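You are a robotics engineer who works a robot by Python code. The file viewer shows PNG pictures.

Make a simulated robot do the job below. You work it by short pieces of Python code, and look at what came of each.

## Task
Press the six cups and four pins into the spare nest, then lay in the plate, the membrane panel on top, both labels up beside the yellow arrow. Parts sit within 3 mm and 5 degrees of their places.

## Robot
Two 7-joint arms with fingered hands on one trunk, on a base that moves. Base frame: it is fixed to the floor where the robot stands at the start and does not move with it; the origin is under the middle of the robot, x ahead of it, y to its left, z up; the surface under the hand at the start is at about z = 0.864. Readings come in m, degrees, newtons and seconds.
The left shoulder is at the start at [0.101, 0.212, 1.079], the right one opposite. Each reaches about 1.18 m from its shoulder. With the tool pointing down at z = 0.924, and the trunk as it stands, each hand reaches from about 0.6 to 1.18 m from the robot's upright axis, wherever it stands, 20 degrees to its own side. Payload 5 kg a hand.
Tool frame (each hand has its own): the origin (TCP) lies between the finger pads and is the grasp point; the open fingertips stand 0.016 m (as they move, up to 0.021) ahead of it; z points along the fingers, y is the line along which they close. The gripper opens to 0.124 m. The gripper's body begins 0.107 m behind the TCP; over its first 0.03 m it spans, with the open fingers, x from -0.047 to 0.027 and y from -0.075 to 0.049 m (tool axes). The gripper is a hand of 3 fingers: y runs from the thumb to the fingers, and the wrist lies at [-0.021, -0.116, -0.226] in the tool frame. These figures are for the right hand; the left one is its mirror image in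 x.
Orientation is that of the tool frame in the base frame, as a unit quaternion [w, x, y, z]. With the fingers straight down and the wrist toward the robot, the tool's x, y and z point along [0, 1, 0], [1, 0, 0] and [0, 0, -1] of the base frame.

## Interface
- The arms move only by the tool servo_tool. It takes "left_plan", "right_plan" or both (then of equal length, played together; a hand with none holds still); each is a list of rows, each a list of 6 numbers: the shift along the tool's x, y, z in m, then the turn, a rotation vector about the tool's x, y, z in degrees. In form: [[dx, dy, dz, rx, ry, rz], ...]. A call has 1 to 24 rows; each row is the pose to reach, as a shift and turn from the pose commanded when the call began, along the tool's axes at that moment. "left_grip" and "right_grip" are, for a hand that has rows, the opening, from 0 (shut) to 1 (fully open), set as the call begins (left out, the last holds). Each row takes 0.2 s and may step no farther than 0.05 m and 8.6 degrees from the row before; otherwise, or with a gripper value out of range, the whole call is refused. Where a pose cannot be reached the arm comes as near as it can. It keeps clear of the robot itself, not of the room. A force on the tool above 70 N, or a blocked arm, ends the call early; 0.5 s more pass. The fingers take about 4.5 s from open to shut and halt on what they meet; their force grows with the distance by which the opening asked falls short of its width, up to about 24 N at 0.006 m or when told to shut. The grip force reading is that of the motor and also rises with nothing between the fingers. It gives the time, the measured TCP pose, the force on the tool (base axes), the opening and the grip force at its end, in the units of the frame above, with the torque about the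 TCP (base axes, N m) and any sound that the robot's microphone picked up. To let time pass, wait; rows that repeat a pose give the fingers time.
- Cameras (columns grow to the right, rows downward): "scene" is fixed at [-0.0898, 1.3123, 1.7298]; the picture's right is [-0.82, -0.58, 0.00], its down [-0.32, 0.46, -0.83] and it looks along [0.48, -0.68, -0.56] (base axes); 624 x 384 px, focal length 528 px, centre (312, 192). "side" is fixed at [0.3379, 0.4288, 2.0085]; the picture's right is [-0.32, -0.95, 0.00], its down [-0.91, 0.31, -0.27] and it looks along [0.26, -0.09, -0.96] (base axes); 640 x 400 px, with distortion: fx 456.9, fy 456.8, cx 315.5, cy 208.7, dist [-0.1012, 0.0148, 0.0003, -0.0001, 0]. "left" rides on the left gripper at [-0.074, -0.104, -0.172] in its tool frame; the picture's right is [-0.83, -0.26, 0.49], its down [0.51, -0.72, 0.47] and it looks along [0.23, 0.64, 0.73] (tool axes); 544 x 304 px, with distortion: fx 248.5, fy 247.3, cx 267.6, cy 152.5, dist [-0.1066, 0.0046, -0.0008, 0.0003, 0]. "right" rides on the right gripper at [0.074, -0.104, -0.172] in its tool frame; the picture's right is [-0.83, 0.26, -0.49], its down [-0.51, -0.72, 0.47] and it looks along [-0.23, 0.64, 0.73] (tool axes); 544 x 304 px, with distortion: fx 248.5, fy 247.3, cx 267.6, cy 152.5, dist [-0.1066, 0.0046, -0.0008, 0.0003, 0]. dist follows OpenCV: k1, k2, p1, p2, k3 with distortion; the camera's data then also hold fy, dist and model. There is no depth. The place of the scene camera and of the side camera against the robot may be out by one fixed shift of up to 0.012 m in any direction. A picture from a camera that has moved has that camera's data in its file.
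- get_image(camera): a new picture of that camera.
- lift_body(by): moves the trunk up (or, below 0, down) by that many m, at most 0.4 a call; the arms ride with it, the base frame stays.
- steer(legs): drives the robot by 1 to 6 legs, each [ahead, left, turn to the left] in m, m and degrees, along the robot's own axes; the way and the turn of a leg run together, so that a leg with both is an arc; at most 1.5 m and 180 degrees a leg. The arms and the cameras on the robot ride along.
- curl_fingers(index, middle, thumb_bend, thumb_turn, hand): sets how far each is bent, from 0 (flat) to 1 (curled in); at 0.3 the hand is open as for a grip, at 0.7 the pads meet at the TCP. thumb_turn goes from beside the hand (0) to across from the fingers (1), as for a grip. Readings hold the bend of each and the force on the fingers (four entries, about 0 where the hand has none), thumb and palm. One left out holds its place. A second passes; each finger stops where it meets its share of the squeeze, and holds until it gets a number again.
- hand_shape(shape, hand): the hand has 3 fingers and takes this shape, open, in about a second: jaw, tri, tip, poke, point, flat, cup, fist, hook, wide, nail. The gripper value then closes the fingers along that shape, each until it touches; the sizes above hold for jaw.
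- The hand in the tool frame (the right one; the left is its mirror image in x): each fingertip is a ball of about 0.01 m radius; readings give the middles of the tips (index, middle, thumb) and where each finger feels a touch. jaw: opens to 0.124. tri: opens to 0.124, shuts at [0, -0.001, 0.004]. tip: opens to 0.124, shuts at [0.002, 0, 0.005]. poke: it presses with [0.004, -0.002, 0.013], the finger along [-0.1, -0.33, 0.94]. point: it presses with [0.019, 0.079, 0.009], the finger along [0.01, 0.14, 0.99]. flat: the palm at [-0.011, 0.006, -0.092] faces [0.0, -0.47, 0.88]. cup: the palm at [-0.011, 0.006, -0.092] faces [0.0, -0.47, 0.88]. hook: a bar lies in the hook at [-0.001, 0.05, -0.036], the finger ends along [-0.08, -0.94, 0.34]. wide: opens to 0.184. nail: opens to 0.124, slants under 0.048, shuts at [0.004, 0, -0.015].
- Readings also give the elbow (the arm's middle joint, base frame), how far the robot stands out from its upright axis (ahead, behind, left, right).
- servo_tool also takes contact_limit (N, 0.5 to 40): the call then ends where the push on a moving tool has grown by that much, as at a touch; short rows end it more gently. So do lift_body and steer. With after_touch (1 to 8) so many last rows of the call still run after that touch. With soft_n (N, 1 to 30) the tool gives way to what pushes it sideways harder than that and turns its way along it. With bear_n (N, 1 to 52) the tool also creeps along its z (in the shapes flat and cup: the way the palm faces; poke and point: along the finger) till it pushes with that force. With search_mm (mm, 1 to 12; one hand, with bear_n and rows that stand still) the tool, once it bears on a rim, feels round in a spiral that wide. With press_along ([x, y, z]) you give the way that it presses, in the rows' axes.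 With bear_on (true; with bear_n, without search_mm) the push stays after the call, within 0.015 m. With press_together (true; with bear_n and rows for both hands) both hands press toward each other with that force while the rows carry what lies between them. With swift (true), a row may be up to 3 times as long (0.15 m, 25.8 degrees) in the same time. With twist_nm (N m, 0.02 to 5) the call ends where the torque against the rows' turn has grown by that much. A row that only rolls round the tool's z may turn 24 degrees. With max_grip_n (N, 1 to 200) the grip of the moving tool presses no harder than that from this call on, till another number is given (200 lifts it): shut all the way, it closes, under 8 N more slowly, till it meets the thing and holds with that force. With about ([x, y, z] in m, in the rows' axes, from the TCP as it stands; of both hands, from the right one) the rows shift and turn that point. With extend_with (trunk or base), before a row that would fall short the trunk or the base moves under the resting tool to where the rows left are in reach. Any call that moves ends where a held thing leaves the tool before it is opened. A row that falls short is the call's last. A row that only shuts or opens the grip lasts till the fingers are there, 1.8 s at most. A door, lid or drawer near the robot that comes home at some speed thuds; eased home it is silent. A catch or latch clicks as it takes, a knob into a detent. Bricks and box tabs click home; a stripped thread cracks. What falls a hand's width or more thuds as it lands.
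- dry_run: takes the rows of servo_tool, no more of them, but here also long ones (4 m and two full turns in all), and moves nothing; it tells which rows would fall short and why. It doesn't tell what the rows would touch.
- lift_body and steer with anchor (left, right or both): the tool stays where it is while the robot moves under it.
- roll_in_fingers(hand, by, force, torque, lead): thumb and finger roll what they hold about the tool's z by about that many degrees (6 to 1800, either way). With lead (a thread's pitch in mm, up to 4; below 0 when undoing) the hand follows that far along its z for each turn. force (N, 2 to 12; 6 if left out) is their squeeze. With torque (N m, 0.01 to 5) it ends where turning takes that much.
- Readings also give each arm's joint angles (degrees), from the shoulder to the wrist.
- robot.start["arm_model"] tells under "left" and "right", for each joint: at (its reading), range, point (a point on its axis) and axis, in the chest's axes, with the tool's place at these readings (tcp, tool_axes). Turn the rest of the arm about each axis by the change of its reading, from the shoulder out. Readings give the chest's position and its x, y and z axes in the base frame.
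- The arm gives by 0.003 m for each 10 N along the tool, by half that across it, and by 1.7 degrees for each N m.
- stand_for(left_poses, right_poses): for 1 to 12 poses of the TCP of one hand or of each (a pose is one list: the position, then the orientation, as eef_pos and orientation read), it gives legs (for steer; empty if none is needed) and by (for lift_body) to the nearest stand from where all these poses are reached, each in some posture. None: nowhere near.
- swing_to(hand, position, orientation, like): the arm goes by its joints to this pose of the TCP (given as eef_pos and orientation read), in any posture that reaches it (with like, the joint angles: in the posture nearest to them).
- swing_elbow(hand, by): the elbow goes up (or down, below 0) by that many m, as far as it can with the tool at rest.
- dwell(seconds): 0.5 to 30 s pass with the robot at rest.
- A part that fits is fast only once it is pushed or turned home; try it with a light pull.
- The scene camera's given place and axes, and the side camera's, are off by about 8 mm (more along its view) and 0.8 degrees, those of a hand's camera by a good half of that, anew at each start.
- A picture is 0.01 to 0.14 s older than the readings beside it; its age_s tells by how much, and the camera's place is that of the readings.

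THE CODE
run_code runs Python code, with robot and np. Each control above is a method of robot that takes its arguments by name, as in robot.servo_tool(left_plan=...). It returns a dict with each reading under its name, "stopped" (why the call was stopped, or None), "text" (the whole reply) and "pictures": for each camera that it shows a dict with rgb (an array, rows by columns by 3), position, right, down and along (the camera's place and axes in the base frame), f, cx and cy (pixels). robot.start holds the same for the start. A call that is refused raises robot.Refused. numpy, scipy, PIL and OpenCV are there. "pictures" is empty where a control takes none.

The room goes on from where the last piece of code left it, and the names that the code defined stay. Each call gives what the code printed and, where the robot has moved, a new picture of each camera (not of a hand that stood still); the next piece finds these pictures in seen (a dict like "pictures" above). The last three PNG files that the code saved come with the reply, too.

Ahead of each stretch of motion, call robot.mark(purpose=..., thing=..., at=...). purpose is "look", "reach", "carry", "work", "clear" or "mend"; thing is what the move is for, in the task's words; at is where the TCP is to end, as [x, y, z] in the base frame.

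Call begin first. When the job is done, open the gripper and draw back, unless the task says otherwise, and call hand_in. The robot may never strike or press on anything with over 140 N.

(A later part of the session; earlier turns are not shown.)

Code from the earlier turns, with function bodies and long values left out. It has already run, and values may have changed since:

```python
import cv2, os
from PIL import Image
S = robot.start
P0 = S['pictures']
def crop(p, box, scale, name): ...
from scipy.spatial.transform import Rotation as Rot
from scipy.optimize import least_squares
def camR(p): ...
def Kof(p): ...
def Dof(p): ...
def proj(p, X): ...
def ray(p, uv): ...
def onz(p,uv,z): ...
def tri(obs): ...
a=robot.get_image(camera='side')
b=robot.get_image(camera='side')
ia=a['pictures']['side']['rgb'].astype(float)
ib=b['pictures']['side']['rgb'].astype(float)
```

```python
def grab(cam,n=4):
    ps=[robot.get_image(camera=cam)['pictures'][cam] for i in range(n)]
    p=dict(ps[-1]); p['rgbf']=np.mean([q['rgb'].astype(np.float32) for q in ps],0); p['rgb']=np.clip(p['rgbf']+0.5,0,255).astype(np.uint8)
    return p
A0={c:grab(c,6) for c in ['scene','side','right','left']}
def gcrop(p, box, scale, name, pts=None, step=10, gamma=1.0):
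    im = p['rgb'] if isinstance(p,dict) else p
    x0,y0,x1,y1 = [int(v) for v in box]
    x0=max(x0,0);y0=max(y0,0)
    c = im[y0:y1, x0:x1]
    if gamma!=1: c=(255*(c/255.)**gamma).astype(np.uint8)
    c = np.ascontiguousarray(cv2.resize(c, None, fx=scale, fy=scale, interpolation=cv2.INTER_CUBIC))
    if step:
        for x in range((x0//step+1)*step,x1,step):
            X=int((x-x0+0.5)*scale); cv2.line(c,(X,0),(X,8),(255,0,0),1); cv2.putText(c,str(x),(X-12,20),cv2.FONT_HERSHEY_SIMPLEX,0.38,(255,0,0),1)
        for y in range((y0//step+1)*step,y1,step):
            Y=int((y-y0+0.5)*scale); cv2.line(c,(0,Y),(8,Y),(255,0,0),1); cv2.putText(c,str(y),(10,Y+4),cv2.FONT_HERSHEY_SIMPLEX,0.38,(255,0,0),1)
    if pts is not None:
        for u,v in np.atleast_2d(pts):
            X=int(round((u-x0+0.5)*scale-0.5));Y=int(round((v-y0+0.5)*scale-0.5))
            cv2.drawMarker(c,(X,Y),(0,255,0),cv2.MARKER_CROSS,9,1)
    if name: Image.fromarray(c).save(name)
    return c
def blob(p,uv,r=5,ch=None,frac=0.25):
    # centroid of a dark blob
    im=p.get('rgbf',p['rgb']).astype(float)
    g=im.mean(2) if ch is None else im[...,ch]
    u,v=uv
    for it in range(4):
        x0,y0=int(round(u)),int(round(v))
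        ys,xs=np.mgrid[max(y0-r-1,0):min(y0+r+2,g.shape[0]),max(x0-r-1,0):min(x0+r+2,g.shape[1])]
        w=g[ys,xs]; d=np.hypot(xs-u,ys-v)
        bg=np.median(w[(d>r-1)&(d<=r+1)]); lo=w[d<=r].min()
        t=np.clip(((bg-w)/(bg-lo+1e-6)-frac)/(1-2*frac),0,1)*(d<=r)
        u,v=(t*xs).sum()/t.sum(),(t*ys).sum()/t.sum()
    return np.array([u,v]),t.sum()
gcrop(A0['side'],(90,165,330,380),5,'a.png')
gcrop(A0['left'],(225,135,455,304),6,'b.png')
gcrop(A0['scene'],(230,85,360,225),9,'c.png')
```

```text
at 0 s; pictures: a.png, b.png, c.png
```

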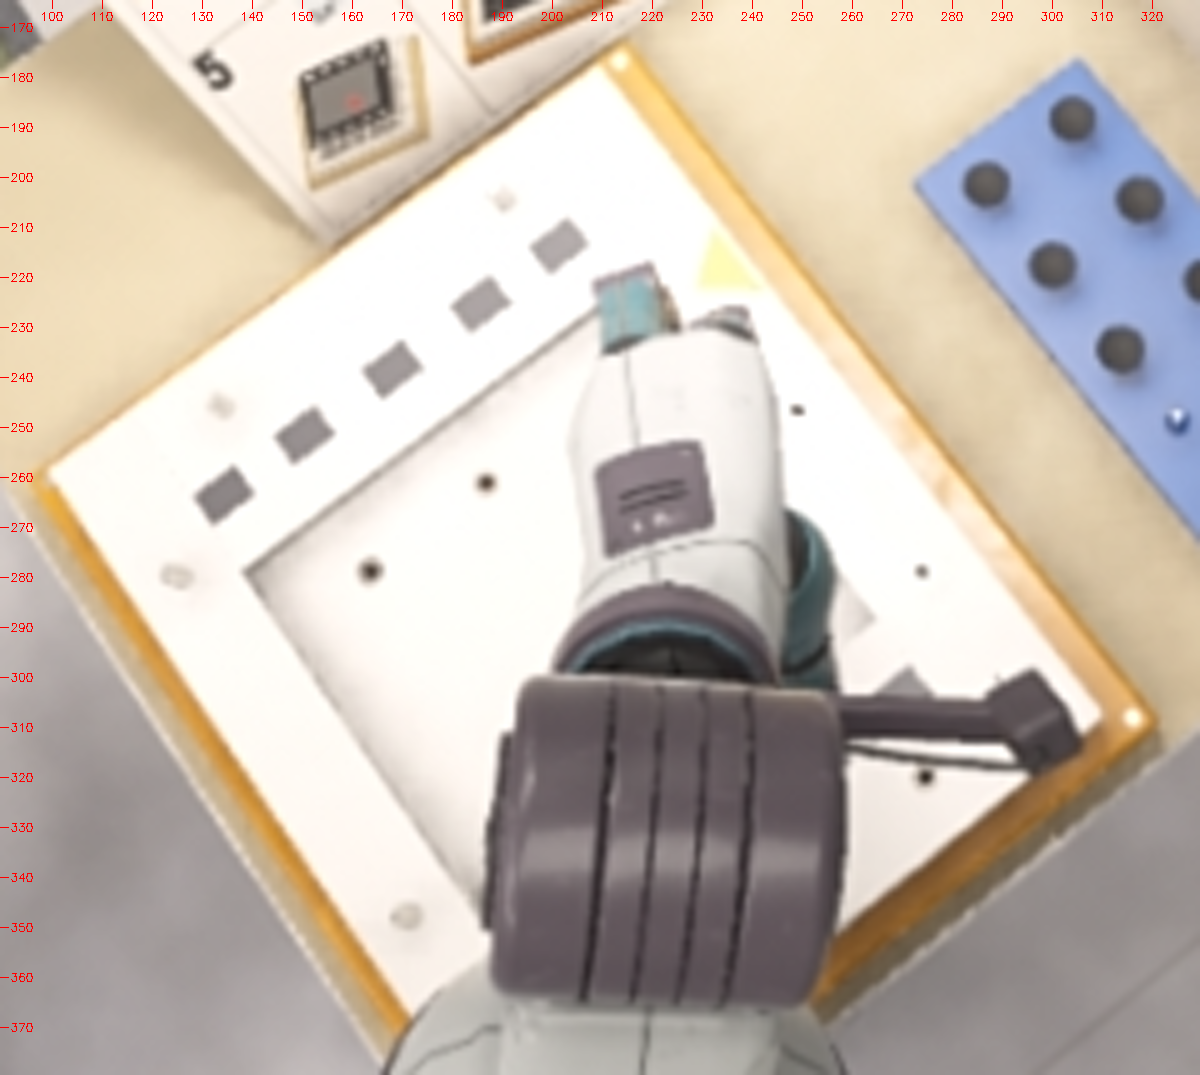

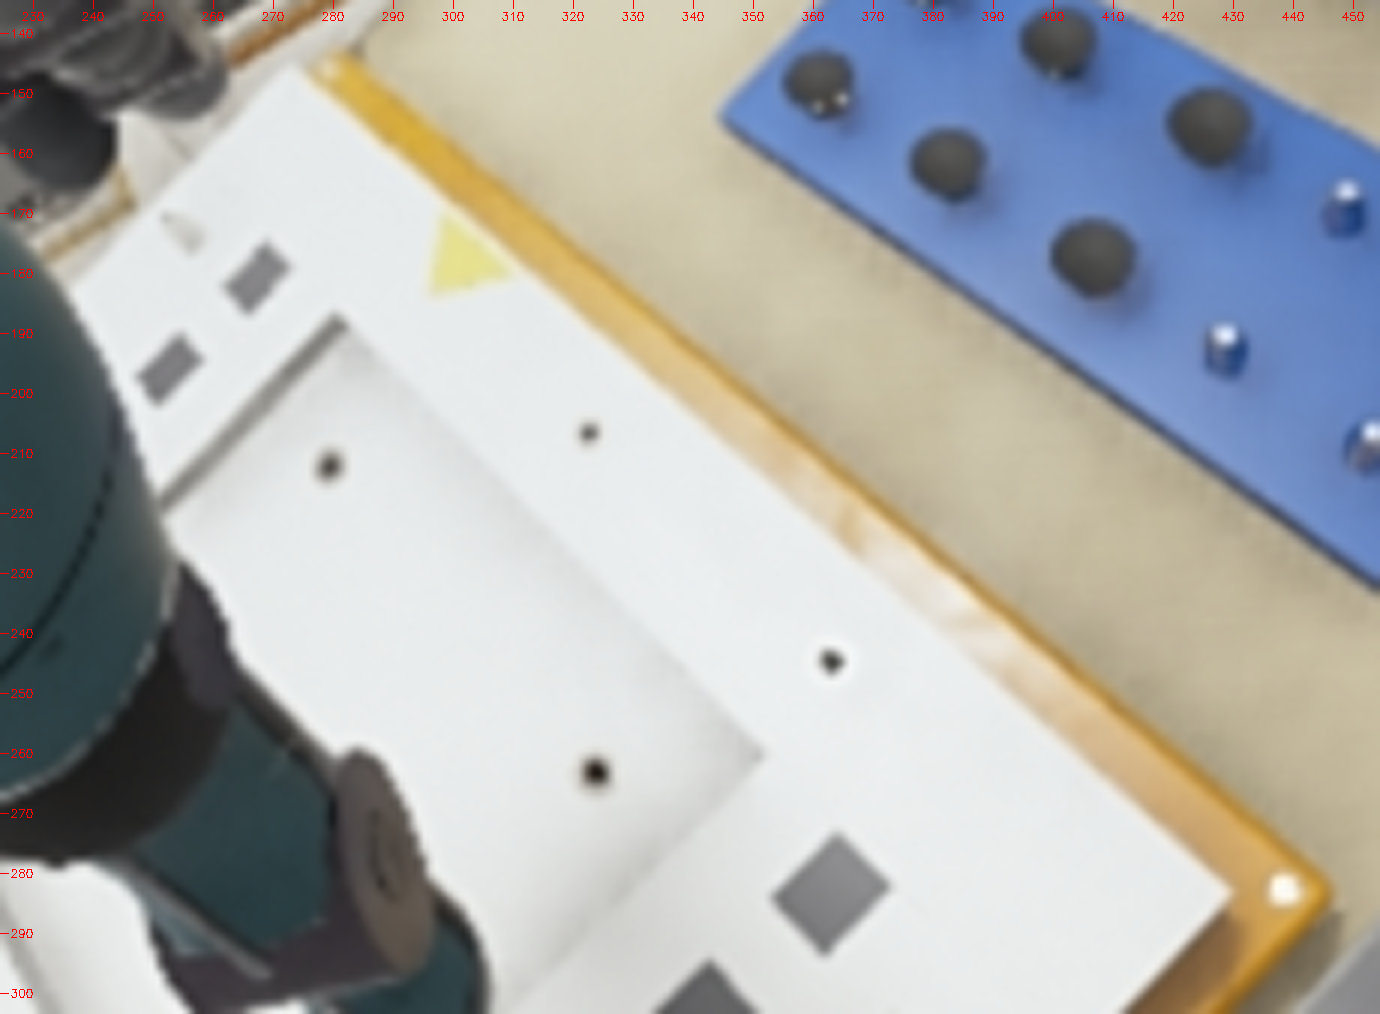

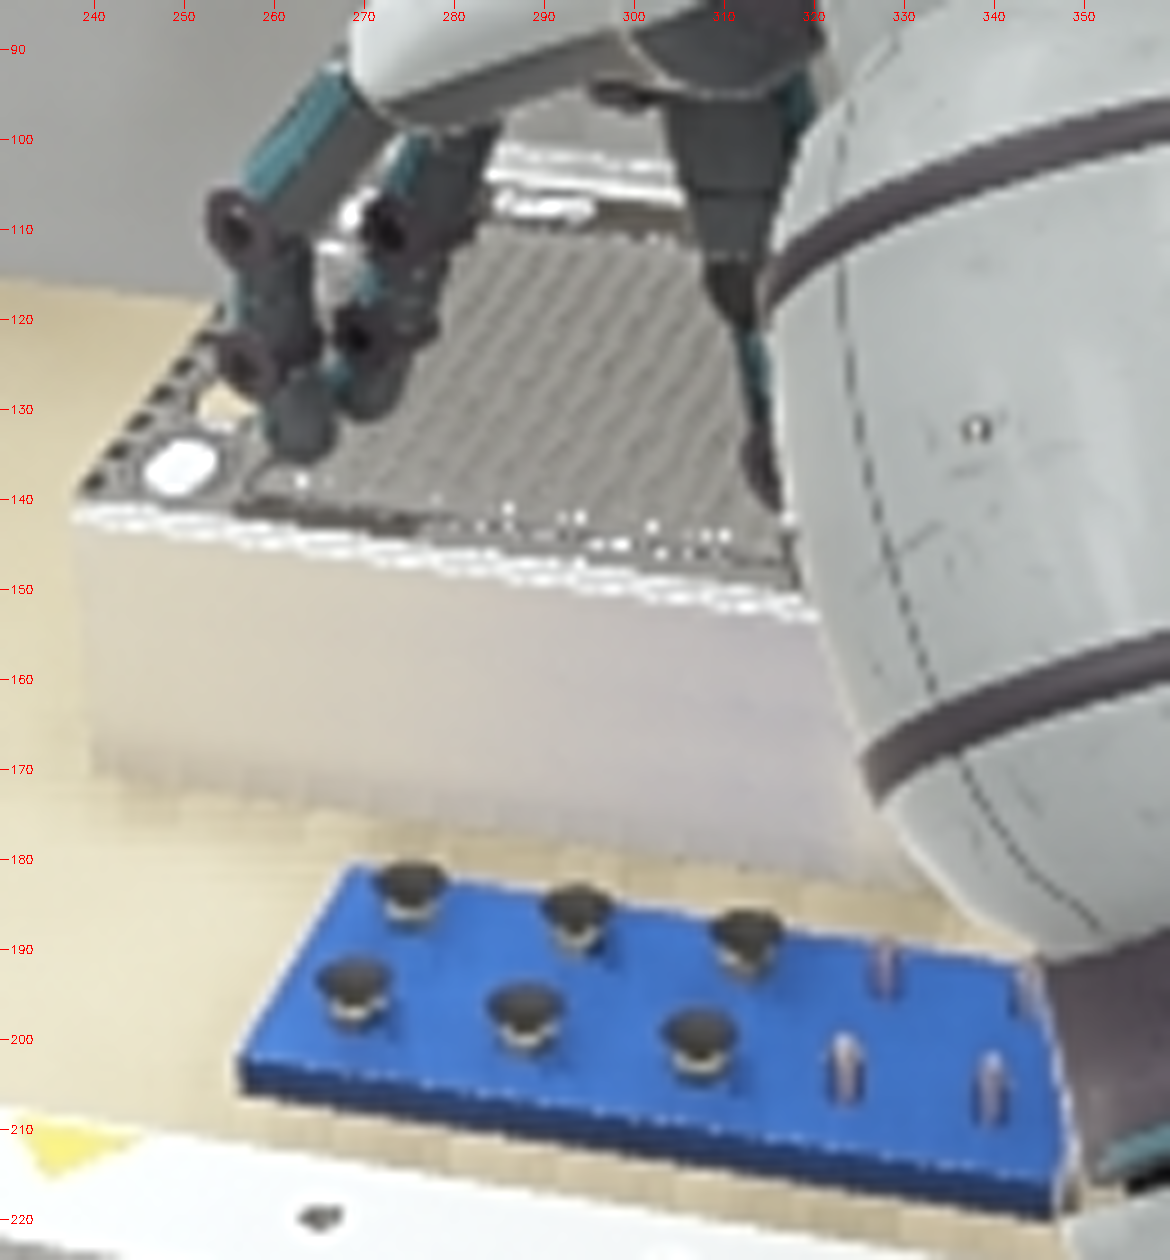

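```python
def qR(q): return Rot.from_quat([q[1],q[2],q[3],q[0]]).as_matrix()
def Rq(R):
    q=Rot.from_matrix(R).as_quat(); return [float(q[3]),float(q[0]),float(q[1]),float(q[2])]
VIEWS={}  # name -> (camera name, picture)
OBS=[]    # (view, point, uv, sigma)
for c in A0: VIEWS[c+'0']=(c,A0[c])
def add(view,name,uv,sig=0.3,r=None,ch=None):
    global OBS
    if r: uv,_=blob(VIEWS[view][1],uv,r,ch)
    OBS=[o for o in OBS if not(o[0]==view and o[1]==name)]
    OBS.append((view,name,np.array(uv,float),sig))
def cv_(X,Y,x0,y0,s): return (x0+X/s-0.5,y0+Y/s-0.5)
sc=dict(HF1=(646,342),HF2=(590,435),HF3=(526,537),HN1=(920,389),HN2=(875,487),HN3=(825,594),PR1=(829,250),PR2=(1021,282),PN1=(1148,381),PN2=(1053,646))
for k,v in sc.items(): add('scene0',k,cv_(*v,100,170,5),0.35,5)
sq=dict(SF1=(532,259),SF2=(490,318),SF3=(442,387),SF4=(391,462),SF5=(340,535),SN1=(1080,352),SN2=(1055,416),SN3=(1025,493),SN4=(992,575),SN5=(960,655))
for k,v in sq.items(): add('scene0',k,cv_(*v,100,170,5),0.15,8)
for k,v in dict(BNL=(1088,880),BFL=(112,675),BNR=(1260,320)).items(): add('scene0',k,cv_(*v,100,170,5),0.6)
for k,v in dict(CL1=(353,972),CL2=(525,999),CL3=(700,1025),CR1=(410,877),CR2=(578,900),CR3=(746,925),TFL=(239,1055),TFR=(349,864)).items(): add('scene0',k,cv_(*v,230,85,9),0.5)
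for k,v in dict(HF2=(486,483),HF3=(371,571),PR1=(797,410),PR2=(922,571),PN1=(925,777)).items(): add('side0',k,cv_(*v,90,165,5),0.4,3 if k=='PN1' else 4)
for k,v in dict(SF1=(558,245),SF2=(481,303),SF3=(392,369),SF4=(305,435),SF5=(224,495)).items(): add('side0',k,cv_(*v,90,165,5),0.15,8)
for k,v in dict(BFR=(620,61),BNR=(1132,717)).items(): add('side0',k,cv_(*v,90,165,5),0.5)
for k,v in dict(CL1=(136,808),CL2=(202,890),CL3=(271,974),CR1=(222,743),CR2=(290,824),CR3=(358,905)).items(): add('side0',k,cv_(*v,260,40,5),0.25,7,2)
for k,v in dict(TFL=(64,808),TFR=(228,682),TNR=(541,1057),TNL=(373,1192)).items(): add('side0',k,cv_(*v,260,40,5),0.6)
for k,v in dict(HF1=(330,466),HN1=(595,772),PR1=(589,433),PR2=(832,661)).items(): add('left0',k,cv_(*v,225,135,6),0.4,5)
for k,v in dict(SF1=(257,278),SF2=(170,369),SN1=(831,893)).items(): add('left0',k,cv_(*v,225,135,6),0.2 if k!='SF2' else 0.4,{'SF1':8,'SF2':None,'SN1':13}[k])
for k,v in dict(BFR=(329,68),BNR=(1283,889)).items(): add('left0',k,cv_(*v,225,135,6),0.5)
for k,v in dict(CL1=(365,591),CL2=(451,647),CL3=(549,709),CR1=(435,516),CR2=(525,566),CR3=(626,622),TFL=(300,616),TFR=(429,477),TNR=(899,734),TNL=(739,930)).items(): add('left0',k,cv_(*v,270,0,4),0.6)
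for k,v in dict(CL1=(181,580),CL2=(123,718),CL3=(67,875),CR1=(340,615),CR2=(293,750),CR3=(244,906),TFL=(148,519),TFR=(436,583)).items(): add('right0',k,cv_(*v,0,0,4),0.5)
CAMS=['scene','side','right','left']
def group(n):
    if n[0] in 'SP': return 'top'
    if n[0]=='H': return 'pocket'
    if n[0]=='C': return 'cup'
    if n[0]=='T': return 'tray'
    if n[0]=='B': return 'bolt'
    if n[0]=='I': return 'pintip'
    if n[0]=='Q': return 'plate'
    if n[0]=='M': return 'mem'
    return n
CAL={c:np.zeros(6) for c in CAMS}
def corr(p,cam,cal=None):
    d=(cal or CAL)[cam]; R=camR(p); q=dict(p)
    u,s,vt=np.linalg.svd(R); R=u@vt
    q['position']=np.array(p['position'])+d[:3]@R
    R2=Rot.from_rotvec(d[3:]).as_matrix()@R
    q['right'],q['down'],q['along']=R2
    q['cx']=p['cx']-0.5; q['cy']=p['cy']-0.5
    return q
FIX={}  # points with known place: name -> (xyz, sigma)
def BA(verbose=True):
    global CAL,PT,ZG
    names=sorted({o[1] for o in OBS}); groups=sorted({group(n) for n in names})
    x0=[CAL[c] for c in CAMS]; xy=[];zs={}
    for n in names:
        ob=[(corr(VIEWS[o[0]][1],VIEWS[o[0]][0]),o[2]) for o in OBS if o[1]==n]
        X=FIX[n][0] if n in FIX else (tri(ob)[0] if len(ob)>1 else onz(ob[0][0],ob[0][1],0.9)[0])
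        xy.append(X[:2]); zs.setdefault(group(n),[]).append(X[2])
    x0=np.r_[np.concatenate(x0),np.concatenate(xy),[np.median(zs[g]) for g in groups]]
    def unpack(x):
        cal={c:x[6*i:6*i+6] for i,c in enumerate(CAMS)}
        z=dict(zip(groups,x[24+2*len(names):]))
        return cal,{n:np.r_[x[24+2*i:26+2*i],z[group(n)]] for i,n in enumerate(names)},z
    byv={}
    for o in OBS: byv.setdefault(o[0],[]).append(o)
    def res(x):
        cal,pt,z=unpack(x); r=[]
        for v,os_ in byv.items():
            p=corr(VIEWS[v][1],VIEWS[v][0],cal)
            r.append(((proj(p,[pt[o[1]] for o in os_])-np.array([o[2] for o in os_]))/np.array([o[3] for o in os_])[:,None]).ravel())
        for c in CAMS:
            s=np.r_[[0.008]*3,[np.radians(0.6)]*3] if c in('scene','side') else np.r_[[0.003]*3,[np.radians(0.35)]*3]
            r.append(cal[c]/s)
        for n,(X,s) in FIX.items():
            if n in pt: r.append((pt[n]-X)/s)
        return np.concatenate(r)
    sol=least_squares(res,x0,x_scale=0.001,loss='soft_l1',f_scale=2)
    CAL,PT,ZG=unpack(sol.x)
    cov=np.linalg.pinv(sol.jac.T@sol.jac); sd=np.sqrt(np.diag(cov))
    if verbose:
        print('cost',sol.cost,'n',len(OBS))
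        for c in CAMS: print(c,np.round(CAL[c][:3]*1000,1),np.round(np.degrees(CAL[c][3:]),2))
        print({g:(round(ZG[g],4),round(sd[24+2*len(names)+i],4)) for i,g in enumerate(groups)})
        for v,os_ in byv.items():
            p=corr(VIEWS[v][1],VIEWS[v][0])
            for o in os_:
                e=proj(p,PT[o[1]])[0]-o[2]
                if np.abs(e).max()>2.5*o[3]: print('  big',v,o[1],e)
    return {n:sd[24+2*i:26+2*i] for i,n in enumerate(names)}
sd=BA()
for n in PT: print(n,PT[n],sd[n])
```

```text
cost 15.293816593018153 n 80
scene [ 6.5  5.  -1.1] [ 0.39 -0.65 -0.1 ]
side [3.8 0.6 1.4] [-0.07  0.21  0.25]
right [-3.5  0.5  2.5] [ 0.42 -0.   -0.03]
left [-1.3 -3.7 -3. ] [-0.3   0.04  0.14]
{'bolt': (np.float64(0.8889), np.float64(0.0047)), 'cup': (np.float64(0.8965), np.float64(0.0044)), 'pocket': (np.float64(0.9012), np.float64(0.0042)), 'top': (np.float64(0.9171), np.float64(0.0041)), 'tray': (np.float64(0.8794), np.float64(0.0046))}
BFL [0.6778 0.8896 0.8889] [0.0046 0.0043]
BFR [0.8021 0.552  0.8889] [0.0043 0.0033]
BNL [0.2762 0.7421 0.8889] [0.0034 0.0038]
BNR [0.3995 0.4046 0.8889] [0.003  0.0028]
CL1 [0.6739 0.3906 0.8965] [0.0035 0.0029]
CL2 [0.6225 0.3718 0.8965] [0.0033 0.0029]
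CL3 [0.5707 0.3528 0.8965] [0.0031 0.0028]
CR1 [0.693  0.3384 0.8965] [0.0036 0.003 ]
CR2 [0.6415 0.3194 0.8965] [0.0034 0.003 ]
CR3 [0.5898 0.3005 0.8965] [0.0032 0.0029]
HF1 [0.6294 0.6045 0.9012] [0.0034 0.0031]
HF2 [0.6053 0.6704 0.9012] [0.0034 0.0032]
HF3 [0.5815 0.7366 0.9012] [0.0034 0.0034]
HN1 [0.4978 0.5563 0.9012] [0.003  0.0029]
HN2 [0.4739 0.6221 0.9012] [0.0031 0.0031]
HN3 [0.4502 0.6881 0.9012] [0.0031 0.0033]
PN1 [0.4044 0.5042 0.9171] [0.003  0.0028]
PN2 [0.3429 0.6697 0.9171] [0.003  0.0032]
PR1 [0.5884 0.5131 0.9171] [0.0031 0.0028]
PR2 [0.4943 0.4782 0.9171] [0.0029 0.0027]
SF1 [0.7054 0.6028 0.9171] [0.0036 0.0031]
SF2 [0.689  0.6478 0.9171] [0.0035 0.0032]
SF3 [0.6708 0.6979 0.9171] [0.0035 0.0033]
SF4 [0.6526 0.7478 0.9171] [0.0035 0.0034]
SF5 [0.6361 0.7929 0.9171] [0.0035 0.0036]
SN1 [0.4406 0.5059 0.9171] [0.0029 0.0027]
SN2 [0.4244 0.5508 0.9171] [0.0029 0.0028]
SN3 [0.4064 0.6007 0.9171] [0.0029 0.0029]
SN4 [0.3883 0.6506 0.9171] [0.0029 0.003 ]
SN5 [0.3719 0.6959 0.9171] [0.0029 0.0031]
TFL [0.6927 0.4258 0.8794] [0.0037 0.003 ]
TFR [0.7306 0.3241 0.8794] [0.0039 0.0031]
TNL [0.4555 0.3397 0.8794] [0.003  0.0029]
TNR [0.4921 0.2375 0.8794] [0.0032 0.0033]
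at 0 s; pictures: none, as the robot has not moved
```

```python
YAW=np.arctan2(*(sum(PT['SF%d'%i]-PT['SN%d'%i] for i in range(1,6))[[1,0]]))
N0=np.mean([PT[k] for k in PT if k[0]=='H'],0); N0[2]=0
U=np.array([np.cos(YAW),np.sin(YAW),0]); V=np.array([-U[1],U[0],0]); Z=np.array([0,0,1.])
def T2B(u,v,z): return N0+u*U+v*V+z*Z
def B2T(X): X=np.array(X)-N0; return np.stack([X@U,X@V,X@Z],-1)
print(np.degrees(YAW),N0)
for n in PT: print(n,B2T(PT[n]))
def ortho(p,ur,vr,z,res=0.0005,name=None,grid=0.05,gamma=1):
    us=np.arange(ur[1],ur[0],-res); vs=np.arange(vr[1],vr[0],-res)
    VV,UU=np.meshgrid(vs,us)
    X=N0+UU.reshape(-1,1)*U+VV.reshape(-1,1)*V+z*Z
    uv=proj(p,X).reshape(len(us),len(vs),2).astype(np.float32)
    im=cv2.remap(p['rgb'],uv[...,0],uv[...,1],cv2.INTER_CUBIC)
    if gamma!=1: im=(255*(im/255.)**gamma).astype(np.uint8)
    if grid:
        for u in np.arange(np.ceil(ur[0]/grid)*grid,ur[1],grid):
            y=int(round((ur[1]-u)/res)); cv2.putText(im,'%.0f'%(u*1000),(2,y+4),cv2.FONT_HERSHEY_SIMPLEX,0.4,(255,0,0),1)
            for v in np.arange(np.ceil(vr[0]/grid)*grid,vr[1],grid):
                x=int(round((vr[1]-v)/res)); cv2.drawMarker(im,(x,y),(255,0,0),cv2.MARKER_CROSS,5,1)
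        for v in np.arange(np.ceil(vr[0]/grid)*grid,vr[1],grid):
            x=int(round((vr[1]-v)/res)); cv2.putText(im,'%.0f'%(v*1000),(x-14,12),cv2.FONT_HERSHEY_SIMPLEX,0.4,(255,0,0),1)
    if name: Image.fromarray(im).save(name)
    return im
C0={c:corr(A0[c],c) for c in CAMS}
# plate height from shared points
for nm,ob in dict(port_far_left=[('side',cv_(277,377,260,40,5)),('right',cv_(765,378,0,0,4)),('left',cv_(396,205,270,0,4)),('scene',cv_(181,467,230,85,9))],
  port_near_left=[('side',cv_(644,787,260,40,5)),('right',cv_(660,1090,0,0,4)),('left',cv_(921,378,270,0,4))],
  corner_near_left=[('side',cv_(633,872,260,40,5)),('right',cv_(535,1199,0,0,4)),('left',cv_(975,468,270,0,4))],
  mem_corner=[('side',cv_(703,996,260,40,5)),('left',cv_(1073,611,270,0,4))],
  mem_port=[('side',cv_(720,912,260,40,5)),('left',cv_(1046,520,270,0,4))],
  wall_near_out=[('side',cv_(544,833,260,40,5)),('right',cv_(472,1036,0,0,4)),('left',cv_(833,441,270,0,4))],
  wall_far_out=[('side',cv_(173,403,260,40,5)),('right',cv_(655,298,0,0,4)),('left',cv_(309,247,270,0,4)),('scene',cv_(72,516,230,85,9))],
  pinL1=[('side',cv_(328,1043,260,40,5)),('right',cv_(22,1012,0,0,4)),('left',cv_(637,763,270,0,4)),('scene',cv_(845,1040,230,85,9))],
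  pinL2=[('side',cv_(386,1113,260,40,5)),('left',cv_(735,828,270,0,4)),('scene',cv_(992,1060,230,85,9))],
  pinR1=[('side',cv_(416,973,260,40,5)),('right',cv_(205,1047,0,0,4)),('left',cv_(718,668,270,0,4))],
  pinR2=[('side',cv_(475,1043,260,40,5)),('right',cv_(174,1195,0,0,4)),('left',cv_(818,727,270,0,4))],
  ).items():
    X,e=tri([(C0[c],np.array(uv)) for c,uv in ob]); print(nm,B2T(X),e)
ortho(C0['side'],(-0.32,0.25),(-0.78,-0.36),0.955,0.0005,'a.png')
ortho(C0['right'],(-0.32,0.25),(-0.78,-0.36),0.955,0.0005,'b.png')
```

```text
20.153266388290614 [0.5397 0.6463 0.    ]
BFL [0.2135 0.1807 0.8889]
BFR [ 0.2139 -0.179   0.8889]
BNL [-0.2143  0.1807  0.8889]
BNR [-0.2149 -0.1786  0.8889]
CL1 [ 0.0379 -0.2863  0.8965]
CL2 [-0.0169 -0.2863  0.8965]
CL3 [-0.072  -0.2863  0.8965]
CR1 [ 0.0378 -0.3419  0.8965]
CR2 [-0.0171 -0.342   0.8965]
CR3 [-0.0721 -0.342   0.8965]
HF1 [ 0.0698 -0.0702  0.9012]
HF2 [0.0699 0.     0.9012]
HF3 [0.0703 0.0704 0.9012]
HN1 [-0.0704 -0.0701  0.9012]
HN2 [-0.0701 -0.0001  0.9012]
HN3 [-0.0696  0.07    0.9012]
PN1 [-0.176  -0.0868  0.9171]
PN2 [-0.1767  0.0897  0.9171]
PR1 [-0.0001 -0.1418  0.9171]
PR2 [-0.1005 -0.1422  0.9171]
SF1 [ 0.1405 -0.098   0.9171]
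SF2 [ 0.1407 -0.0501  0.9171]
SF3 [0.1408 0.0033 0.9171]
SF4 [0.1409 0.0563 0.9171]
SF5 [0.141  0.1043 0.9171]
SN1 [-0.1414 -0.0977  0.9171]
SN2 [-0.1412 -0.05    0.9171]
SN3 [-0.1409  0.0031  0.9171]
SN4 [-0.1406  0.0561  0.9171]
SN5 [-0.1404  0.1043  0.9171]
TFL [ 0.0676 -0.2598  0.8794]
TFR [ 0.0682 -0.3683  0.8794]
TNL [-0.1847 -0.2589  0.8794]
TNR [-0.1856 -0.3674  0.8794]
port_far_left [ 0.1591 -0.4748  0.9558] [array([0.1, 0.3]), array([0.1, 0.4]), array([-0.5, -0.3]), array([-0.1, -0. ])]
port_near_left [-0.1222 -0.4748  0.9577] [array([-0.3,  0.4]), array([ 0.7, -0.8]), array([ 0.6, -0.1])]
corner_near_left [-0.1541 -0.4442  0.9573] [array([0.9, 1.1]), array([0.1, 0.6]), array([-2.5, -1.1])]
mem_corner [-0.2146 -0.4472  0.8967] [array([0.1, 0.2]), array([-0.3, -0.2])]
mem_port [-0.1868 -0.4835  0.8936] [array([-0., -0.]), array([0.1, 0. ])]
wall_near_out [-0.1117 -0.4206  0.969 ] [array([0.3, 0.1]), array([-0.1, -1.4]), array([0.4, 0.2])]
wall_far_out [ 0.1778 -0.4229  0.9629] [array([0.2, 0.1]), array([0. , 0.3]), array([-0.3,  0.1]), array([-0.1, -0.2])]
pinL1 [-0.1163 -0.2862  0.9   ] [array([-0. ,  0.1]), array([ 0.4, -0.6]), array([0.2, 0.5]), array([ 0. , -0.2])]
pinL2 [-0.1609 -0.2867  0.9   ] [array([0., 0.]), array([0.1, 0. ]), array([-0.1, -0. ])]
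pinR1 [-0.1165 -0.3424  0.9005] [array([0.1, 0.2]), array([ 0.1, -1. ]), array([0.5, 0.1])]
pinR2 [-0.1614 -0.3425  0.8997] [array([-0.1,  0.1]), array([ 0.1, -0.3]), array([ 0.3, -0. ])]
at 0 s; pictures: a.png, b.png
```

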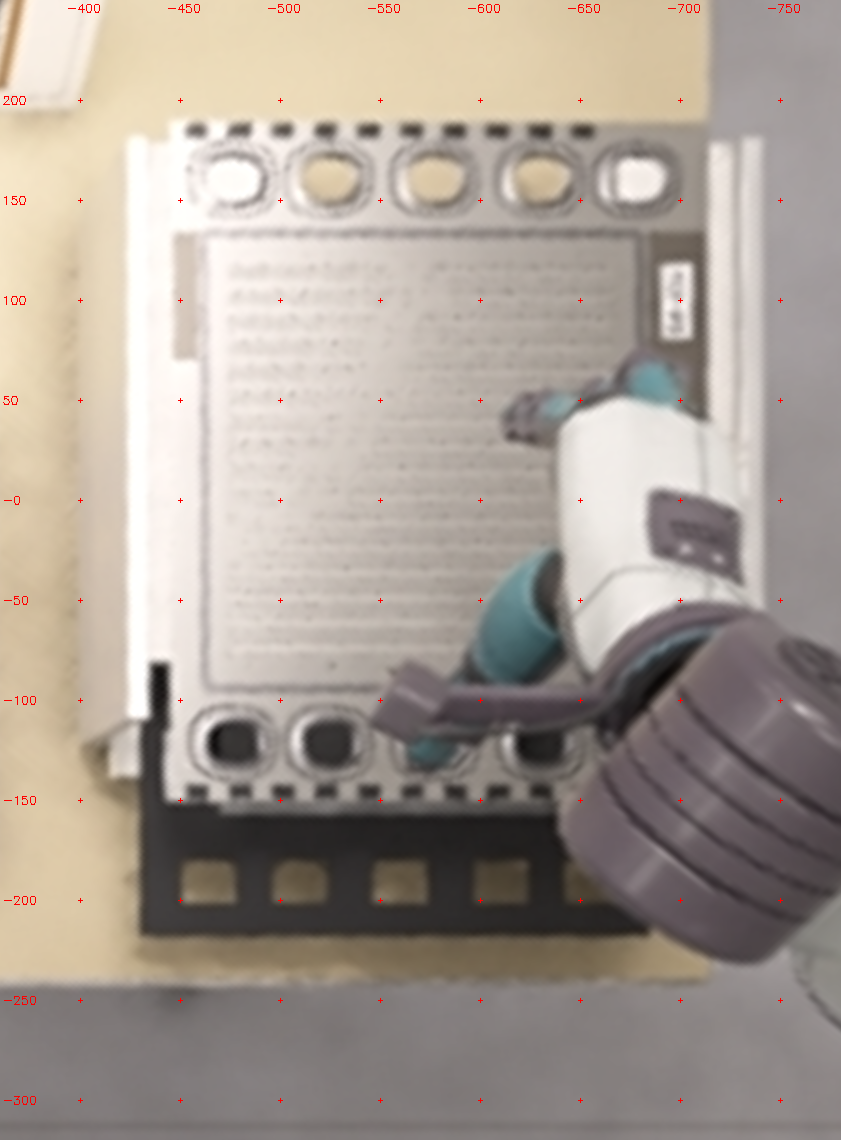

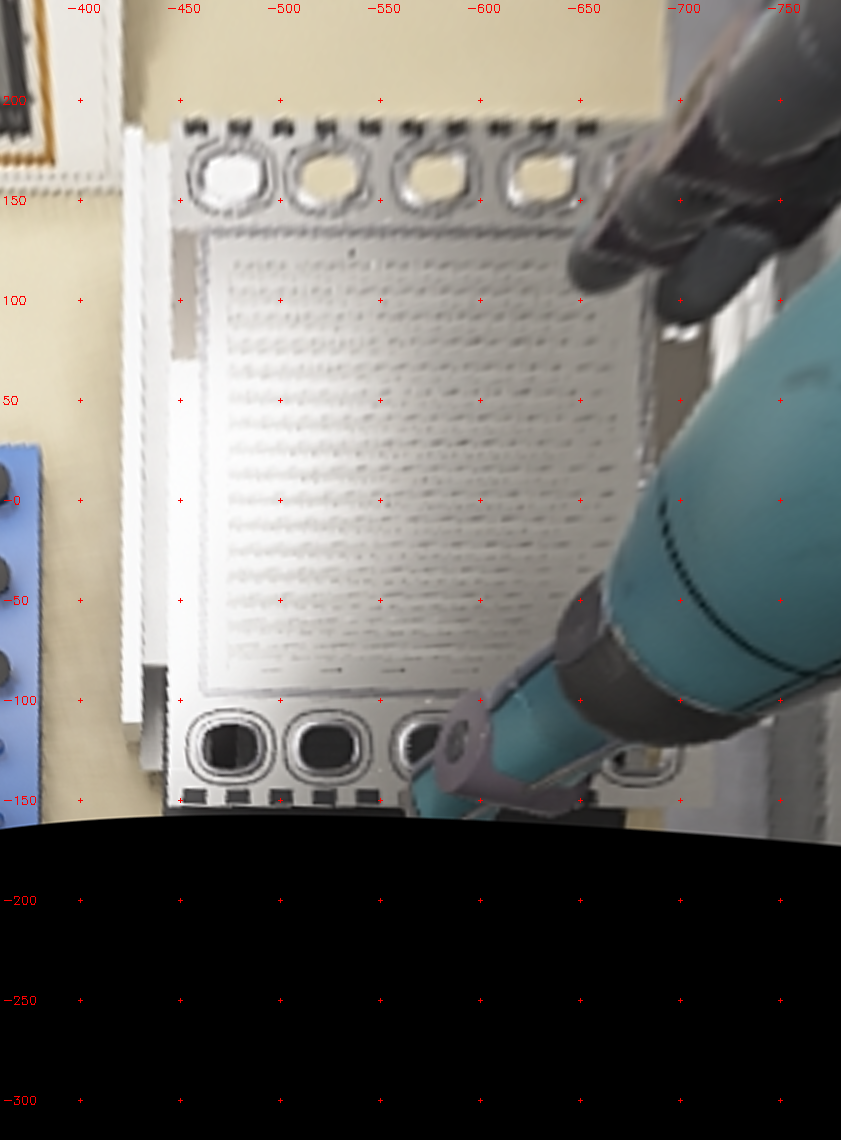

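```python
AM=S['arm_model']
ST=dict(S)
def chest(st=None):
    st=st or ST
    return np.array(st['chest position']), np.array(st['chest axes']).T
def fk(hand,q,ch=None):
    m=AM[hand]; R=np.eye(3); t=np.zeros(3); pts=[]
    for i in range(7):
        a=np.array(m['axis'][i]); a=a/np.linalg.norm(a); p=np.array(m['point'][i])
        pts.append(R@p+t)
        Ri=Rot.from_rotvec(a*np.radians(q[i]-m['at'][i])).as_matrix()
        t=t+R@(p-Ri@p); R=R@Ri
    cp,cR=ch or chest()
    return cp+cR@(R@np.array(m['tcp'])+t), cR@R@np.array(m['tool_axes']).T, cp+np.array(pts)@cR.T
for h in ['left','right']:
    print(fk(h,S[h+'_joint angles']))
def Rdown(yaw,pitch=0):
    y=np.array([np.cos(np.radians(yaw)),np.sin(np.radians(yaw)),0]); z=np.array([0,0,-1.]); x=np.cross(y,z)
    return np.c_[x,y,z]@Rot.from_euler('x',-pitch,degrees=True).as_matrix()
CMD={h:(np.array(S[h+'_eef_pos']),qR(S[h+'_orientation'])) for h in ['left','right']}
def rel(h,p,R):
    p0,R0=CMD[h]
    return [float(v) for v in np.r_[R0.T@(np.array(p)-p0),np.degrees(Rot.from_matrix(R0.T@R).as_rotvec())]]
for yaw in [-20,0,20,40,65]:
    R=Rdown(yaw)
    pts=[PT['CL1']+[0,0,.05],PT['CL1'],PT['CR3'],T2B(-.161,-.342,.895),T2B(-.161,-.342,.96),PT['HF1']+[0,0,.06],PT['HF3']+[0,0,.015],PT['PN2']+[0,0,.015],PT['PN1']+[0,0,.06]]
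    r=robot.dry_run(left_plan=[rel('left',p,R) for p in pts])
    print(yaw,r['text'])
print(r.keys())
```

```text
(array([0.4923, 0.515 , 1.1836]), array([[-0.0008,  1.    ,  0.0003],
       [ 1.    ,  0.0008, -0.0022],
       [-0.0021,  0.0003, -1.    ]]), array([[0.1005, 0.1273, 1.0789],
       [0.1005, 0.2111, 1.0789],
       [0.1009, 0.3544, 1.0703],
       [0.1243, 0.6903, 1.0787],
       [0.212 , 0.6633, 1.1919],
       [0.3764, 0.5368, 1.409 ],
       [0.4096, 0.5367, 1.3651]]))
(array([0.6505, 0.1188, 1.1167]), array([[ 0.0019,  0.9999, -0.0011],
       [ 1.    , -0.0018, -0.0012],
       [-0.0012, -0.0011, -0.9999]]), array([[ 0.1005, -0.1286,  1.0789],
       [ 0.1005, -0.2123,  1.0789],
       [ 0.2386, -0.2478,  1.0948],
       [ 0.567 , -0.2995,  1.1489],
       [ 0.5803, -0.1713,  1.2172],
       [ 0.5349,  0.0978,  1.3424],
       [ 0.568 ,  0.0977,  1.2984]]))
-20 left hand would fall short: row 4, 5 (row 4: joint 4 at its end (1 is at the shoulder); short by 0.026 m and 0.0 degrees; another posture of the arm reaches the last pose; with extend_with the robot looks for a place from which the rows are in reach)
left fingertips at the last pose, as now bent (base frame): [[0.469, 0.471, 0.973], [0.477, 0.495, 0.972], [0.337, 0.528, 0.975]]
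0 left hand would fall short: row 4, 5, 6 (row 4: joint 4 at its end (1 is at the shoulder); short by 0.051 m and 0.0 degrees; another posture of the arm reaches the last pose; with extend_with the robot looks for a place from which the rows are in reach)
left fingertips at the last pose, as now bent (base frame): [[0.476, 0.495, 0.973], [0.476, 0.52, 0.972], [0.333, 0.504, 0.975]]
20 left hand would fall short: row 4, 5, 6 (row 4: joint 4 at its end (1 is at the shoulder); short by 0.061 m and 0.0 degrees; another posture of the arm reaches the last pose; with extend_with the robot looks for a place from which the rows are in reach)
left fingertips at the last pose, as now bent (base frame): [[0.475, 0.52, 0.973], [0.466, 0.543, 0.972], [0.337, 0.479, 0.975]]
40 left hand would fall short: row 4, 5, 6, 9 (row 4: joint 4 at its end (1 is at the shoulder); short by 0.051 m and 0.0 degrees; the last pose is in reach with the trunk moved by -0.1 m; with extend_with the robot looks for a place from which the rows are in reach)
left fingertips at the last pose, as now bent (base frame): [[0.465, 0.543, 0.973], [0.449, 0.562, 0.972], [0.35, 0.458, 0.975]]
65 left hand would fall short: row 4, 5, 9 (row 4: joint 4 at its end (1 is at the shoulder); short by 0.013 m and 0.0 degrees; the last pose is in reach with the trunk moved by -0.1 m; with extend_with the robot looks for a place from which the rows are in reach)
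left fingertips at the last pose, as now bent (base frame): [[0.443, 0.564, 0.973], [0.421, 0.575, 0.972], [0.375, 0.439, 0.975]]
dict_keys(['stopped', 'text', 'left hand would fall short', 'left fingertips at the last pose, as now bent (base frame)', 'pictures'])
at 0 s; pictures: scene, side
```

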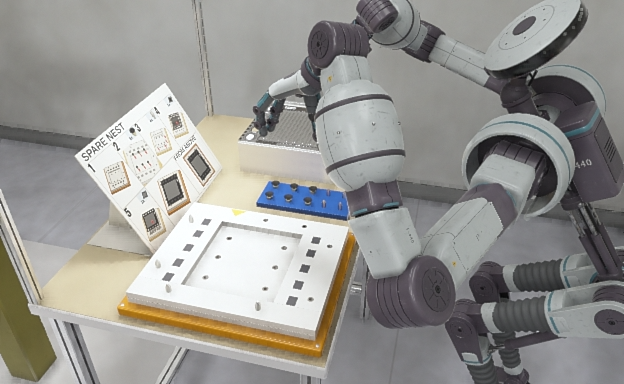

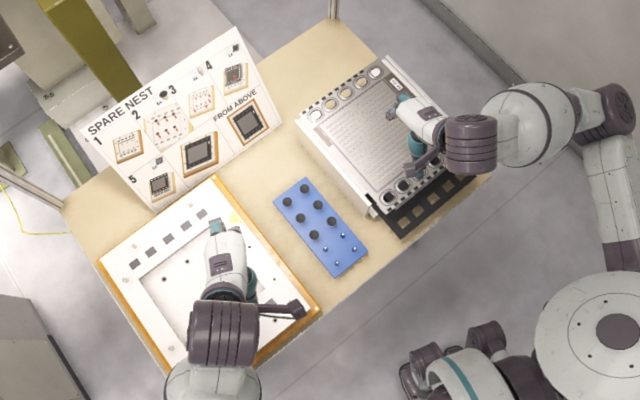

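```python
def pose(p,R): return [float(v) for v in p]+Rq(R)
for yaw in [-25,0,20]:
    R=Rdown(yaw)
    pts=[PT['CL1'],PT['CR3'],T2B(-.161,-.342,.895),T2B(-.161,-.342,.97),PT['HF1']+[0,0,.06],PT['HF3']+[0,0,.015],PT['PN2']+[0,0,.015],PT['PN1']+[0,0,.06]]
    print(yaw,robot.stand_for(left_poses=[pose(p,R) for p in pts])['text'])
print('wall',B2T(onz(C0['side'],[(462,2),(560,88),(630,142)],0)))
print('floor seen',B2T(onz(C0['side'],[(0,399),(320,399),(639,399)],0)),B2T(onz(C0['scene'],[(623,383),(623,200),(0,383)],0)))
print('base front',B2T(onz(C0['side'],[(402,375),(415,350),(470,325),(495,322)],0.15)))
for nm,ob in dict(boardTL=[('side',cv_(60,660,70,20,6)),('scene',cv_(87,517,60,70,6))],boardTR=[('side',cv_(993,37,70,20,6)),('scene',cv_(630,77,60,70,6))],boardBR=[('side',cv_(1275,615,70,20,6)),('scene',cv_(975,590,60,70,6))]).items():
    X,e=tri([(C0[c],np.array(uv)) for c,uv in ob]); print(nm,B2T(X),e)
print('fixed pins base',B2T(onz(C0['scene'],[cv_(457,258,100,170,5),cv_(290,483,100,170,5),cv_(344,605,100,170,5),cv_(789,695,100,170,5)],ZG['top'])))
print('fixed pins side',B2T(onz(C0['side'],[cv_(503,199,90,165,5),cv_(221,405,90,165,5),cv_(177,577,90,165,5),cv_(407,917,90,165,5)],ZG['top']+0.006)))
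print('block',B2T(onz(C0['scene'],[cv_(131,608,100,170,5),cv_(1080,800,100,170,5),cv_(1243,287,100,170,5),cv_(611,256,100,170,5),cv_(408,570,100,170,5),cv_(1013,322,100,170,5)],ZG['top'])))
print('post',B2T(onz(C0['side'],[(333,19),(62,207)],0.864)))
def ik(hand,p,R,q0,ch=None,wm=0.002):
    rg=np.array(AM[hand]['range']); mid=rg.mean(1); half=(rg[:,1]-rg[:,0])/2
    def f(q):
        pp,RR,_=fk(hand,q,ch)
        return np.r_[(pp-p)*10,Rot.from_matrix(R.T@RR).as_rotvec()*3,wm*10*((q-mid)/half)**3]
    s=least_squares(f,np.clip(q0,rg[:,0]+.1,rg[:,1]-.1),bounds=(rg[:,0],rg[:,1]),x_scale=50,max_nfev=60)
    pp,RR,pts=fk(hand,s.x,ch)
    return s.x,np.linalg.norm(pp-p),pts
cp,cR=chest()
for dz,dx in [(0,0),(0.15,0),(0.25,0),(0.1,-0.12)]:
  for yaw in [-25,20]:
    print(dz,dx,yaw)
    for p in [PT['CL1'],T2B(-.161,-.342,.895),T2B(-.161,-.342,.97),PT['HF3'],PT['PN2'],PT['PN1']]:
        q,e,pts=ik('left',p,Rdown(yaw),np.array(S['left_joint angles']),(cp+[dx,0,dz],cR)); print('  ',np.round(q),round(e,4),pts[3])
```

```text
-25 legs: []
by: -0.2
0 legs: [[-0.075, 0.0, 0.0]]
by: 0.0
20 legs: [[-0.075, 0.0, 0.0]]
by: 0.0
wall [[ 0.5894 -1.8362  0.    ]
 [-0.1051 -1.869   0.    ]
 [-0.5388 -1.9385  0.    ]]
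floor seen [[ 0.3611  1.1204  0.    ]
 [-0.4766  0.0095  0.    ]
 [-1.3747 -1.0501  0.    ]] [[-1.2139 -0.6451  0.    ]
 [-1.4809 -1.9488  0.    ]
 [ 1.0624 -0.0528  0.    ]]
base front [[-0.5921 -0.305   0.15  ]
 [-0.553  -0.4068  0.15  ]
 [-0.6218 -0.6428  0.15  ]
 [-0.6789 -0.7302  0.15  ]]
boardTL [ 0.3889 -0.0018  1.125 ] [array([0.1, 0.1]), array([-0.2, -0.1])]
boardTR [ 0.3847 -0.42    1.1277] [array([0.2, 0.2]), array([-0.2, -0.1])]
boardBR [ 0.2356 -0.4199  0.8649] [array([0.3, 0.2]), array([-0.3, -0.1])]
fixed pins base [[ 0.1769 -0.09    0.9171]
 [ 0.1786  0.0799  0.9171]
 [ 0.1202  0.1427  0.9171]
 [-0.0789  0.1432  0.9171]]
fixed pins side [[ 0.1762 -0.0899  0.9231]
 [ 0.1773  0.0798  0.9231]
 [ 0.1197  0.143   0.9231]
 [-0.0803  0.1431  0.9231]]
block [[ 0.2064  0.1671  0.9171]
 [-0.2072  0.1663  0.9171]
 [-0.2067 -0.1669  0.9171]
 [ 0.1034 -0.111   0.9171]
 [ 0.1033  0.1167  0.9171]
 [-0.1043 -0.1119  0.9171]]
post [[ 0.4149 -0.748   0.864 ]
 [ 0.4148  0.1923  0.864 ]]
0 0 -25
   [ 88.  80. -42. 117.  82. -65.  11.] 0.0 [0.2031 0.6774 1.0322]
   [-10.  92.  54. 144.  78. -62.  35.] 0.0098 [0.1474 0.6883 1.0943]
   [ 41. 101.  11. 144.  89. -58.  35.] 0.0 [0.1273 0.6787 1.1831]
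   [ 11.  76.  47.  89.  98. -79. -35.] 0.0 [0.0838 0.6816 0.9864]
   [-24.  52.  88. 116. 104. -87. -34.] 0.0 [-0.1295  0.6109  0.9467]
   [-18.  57.  79. 135.  97. -81. -10.] 0.0 [-0.0808  0.633   0.9398]
0 0 20
   [110.  77. -66. 125.  58. -84.  67.] 0.0 [0.2379 0.6701 1.0541]
   [-19. 108.  63. 144.  69. -86.  91.] 0.0353 [0.2559 0.6565 1.1662]
   [ -2. 109.  58. 144.  80. -88.  89.] 0.0231 [0.2315 0.6531 1.2117]
   [  4.  72.  53. 104.  67. -77.  18.] 0.0 [0.0546 0.6751 0.966 ]
   [-24.  47.  89. 129.  78. -83.  14.] 0.0 [-0.1586  0.5877  0.9331]
   [-22.  59.  82. 144.  73. -87.  41.] 0.0096 [-0.0807  0.6402  0.9637]
0.15 0 -25
   [ 67.  77. -37. 116.  71. -53.  10.] 0.0 [0.1899 0.6725 1.1326]
   [ 36.  82. -16. 144.  51. -56.  37.] 0.0015 [0.1348 0.6831 1.15  ]
   [-15.  92.  45. 144.  65. -54.  38.] 0.0107 [0.1484 0.6885 1.2348]
   [ 13.  69.  34.  87.  94. -69. -42.] 0.0 [0.0676 0.6658 1.0794]
   [-20.  45.  70. 115.  96. -77. -43.] 0.0 [-0.1529  0.5744  1.0443]
   [-16.  49.  59. 134.  83. -70. -19.] 0.0 [-0.121   0.5901  1.0353]
0.15 0 20
   [ 74.  73. -45. 124.  41. -77.  68.] 0.0 [0.2222 0.6602 1.112 ]
   [  47.   50.  -18.  144.   27. -107.   63.] 0.0309 [0.1902 0.5724 0.9262]
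   [-20. 111.  49. 144.  57. -79.  98.] 0.0385 [0.2754 0.6495 1.3151]
   [  8.  64.  39. 103.  59. -66.  17.] 0.0 [0.0343 0.6508 1.0487]
   [-18.  38.  69. 129.  64. -72.   9.] 0.0 [-0.1816  0.535   1.015 ]
   [-19.  49.  56. 144.  50. -74.  38.] 0.0075 [-0.128   0.5929  1.0494]
0.25 0 -25
   [ 56.  72. -34. 112.  64. -48.   9.] 0.0 [0.1864 0.6585 1.1782]
   [ 28.  71. -18. 139.  39. -55.  32.] 0.0 [0.1084 0.6599 1.1595]
   [ 36.  81. -19. 143.  47. -55.  38.] 0.0 [0.1332 0.6811 1.2381]
   [ 17.  66.  24.  83.  93. -63. -47.] 0.0 [0.0698 0.6528 1.1441]
   [-16.  42.  59. 112.  91. -71. -49.] 0.0 [-0.1545  0.5535  1.1098]
   [-13.  44.  46. 130.  75. -64. -25.] 0.0 [-0.1324  0.5623  1.0995]
0.25 0 20
   [ 54.  64. -32. 119.  30. -74.  64.] 0.0 [0.1997 0.6321 1.1212]
   [ 52.  67. -47. 143.  16. -88.  86.] 0.0 [0.1814 0.6409 1.1317]
   [  42.   49.  -17.  144.   22. -104.   61.] 0.0251 [0.163  0.5624 1.0082]
   [  6.  64.  29.  98.  56. -54.  19.] 0.0 [0.0281 0.6471 1.1423]
   [-14.  33.  58. 124.  56. -65.   4.] 0.0 [-0.1834  0.4989  1.0705]
   [-14.  41.  40. 140.  36. -68.  34.] 0.0 [-0.1475  0.5453  1.0901]
0.1 -0.12 -25
   [ 89.  65. -48. 100.  74. -62.   3.] 0.0 [0.1754 0.6327 1.0584]
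   [-12. 111.  33. 130.  62. -38.  47.] 0.0 [0.142  0.6506 1.2836]
   [ -5. 109.  37. 131.  75. -45.  39.] 0.0 [0.118  0.6564 1.2929]
   [ 61.  75. -12.  73.  97. -69. -41.] 0.0 [0.0663 0.6715 1.0747]
   [-12.  60.  64. 109.  95. -75. -33.] 0.0 [-0.1698  0.6409  1.0277]
   [ -1.  65.  48. 125.  83. -70.  -9.] 0.0 [-0.1096  0.6554  1.0217]
0.1 -0.12 20
   [-23. 121.  44. 108.  59. -54.  81.] 0.0 [0.2239 0.6095 1.2893]
   [-20. 120.  42. 136.  49. -71. 104.] 0.0 [0.2113 0.6142 1.2989]
   [-11. 119.  44. 136.  60. -73.  98.] 0.0 [0.1838 0.618  1.3313]
   [ 44.  84.  -7.  90.  69. -56.  25.] 0.0 [0.0234 0.686  1.126 ]
   [-14.  56.  65. 123.  63. -73.  21.] 0.0 [-0.1969  0.6258  1.0153]
   [ -2.  67.  45. 136.  52. -80.  48.] 0.0 [-0.1034  0.6604  1.0329]
at 0 s; pictures: scene, side
```

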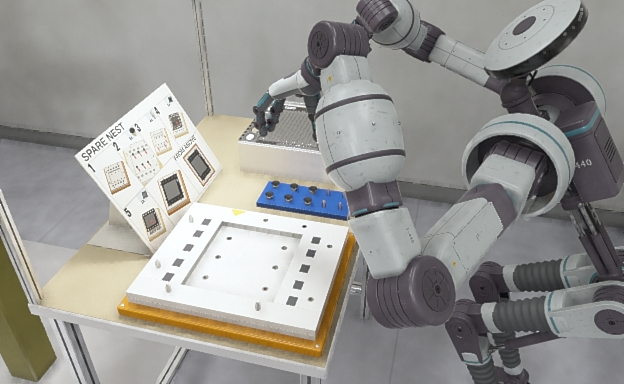

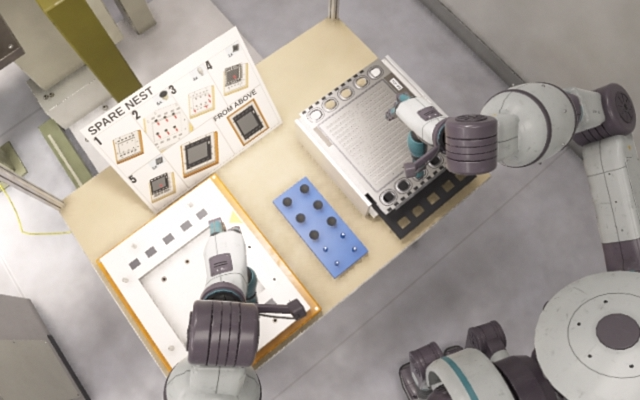

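```python
YD=np.degrees(YAW)
def chest_at(u,v,head=0,dz=0):
    Rz=Rot.from_euler('z',YD+head,degrees=True).as_matrix()
    return T2B(u,v,0)+Rz@np.array([0.0844,0,1.0908+dz]), Rz@np.array(S['chest axes']).T
for (u,v,dz) in [(-0.86,-0.36,0),(-0.86,-0.30,0.12)]:
  for yaw in [-45,-65]:
    print(u,v,dz,yaw)
    for p in [PT['CR1'],T2B(-.161,-.286,.895),PT['HF3'],PT['HN1'],PT['PN2'],PT['PN1']]:
        q,e,pts=ik('left',p,Rdown(YD+yaw),np.array(S['left_joint angles']),chest_at(u,v,0,dz)); print('  ',np.round(q),round(e,4),B2T(pts[3]))
```

```text
-0.86 -0.36 0 -45
   [-50. 147.  90.  84.  88. -54.   8.] 0.0053 [-0.3395  0.0822  1.1032]
   [-28. 132.  65. 118.  85. -43.  29.] 0.0 [-0.4432  0.1876  1.2103]
   [-40. 129.  72.  62. 126. -58. -44.] 0.0 [-0.4379  0.2019  1.1429]
   [-25. 120.  58. 100. 111. -45. -14.] 0.0 [-0.5151  0.2499  1.1879]
   [ 93.  80. -44. 105. 102. -69. -23.] 0.0 [-0.654   0.3181  1.0401]
   [-12. 113.  48. 117. 104. -44.  -3.] 0.0 [-0.5873  0.2824  1.2014]
-0.86 -0.36 0 -65
   [-50. 147.  90.  79. 105. -55. -22.] 0.0144 [-0.3393  0.0822  1.1008]
   [-31. 132.  67. 113. 106. -42.  -7.] 0.0 [-0.4378  0.1878  1.1962]
   [-45. 134.  78.  49. 132. -74. -68.] 0.0 [-0.402   0.1685  1.124 ]
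   [-32. 122.  65.  92. 125. -54. -43.] 0.0 [-0.4944  0.2414  1.1686]
   [ 93.  75. -42.  98. 110. -80. -45.] 0.0 [-0.6191  0.3066  1.019 ]
   [-21. 113.  58. 110. 120. -52. -33.] 0.0 [-0.5677  0.2797  1.1801]
-0.86 -0.3 0.12 -45
   [-60. 147.  90.  89.  75. -45.  15.] 0.0374 [-0.3418  0.1422  1.148 ]
   [-41. 139.  64. 116.  65. -40.  44.] 0.0 [-0.3817  0.199   1.269 ]
   [ 99.  45. -48.  67.  83. -70. -34.] 0.0 [-0.4293  0.2283  1.0544]
   [ 96.  55. -57. 102.  77. -63.  -5.] 0.0 [-0.4914  0.2848  1.0607]
   [ 74.  74. -35. 110.  90. -61. -19.] 0.0 [-0.6459  0.3666  1.0974]
   [ 88.  62. -51. 119.  74. -65.   5.] 0.0 [-0.5488  0.3201  1.061 ]
-0.86 -0.3 0.12 -65
   [-60. 147.  90.  84.  94. -44. -17.] 0.0444 [-0.3416  0.1422  1.1497]
   [-41. 139.  65. 111.  90. -34.   5.] 0.0 [-0.3821  0.2003  1.2654]
   [104.  40. -50.  55.  93. -80. -59.] 0.0 [-0.3985  0.2008  1.0713]
   [ 99.  53. -59.  95.  93. -66. -31.] 0.0 [-0.4738  0.2746  1.069 ]
   [ 82.  72. -43. 103. 103. -69. -43.] 0.0 [-0.6188  0.3591  1.098 ]
   [ 93.  61. -55. 113.  90. -65. -21.] 0.0 [-0.5342  0.3159  1.0723]
at 0 s; pictures: none, as the robot has not moved
```

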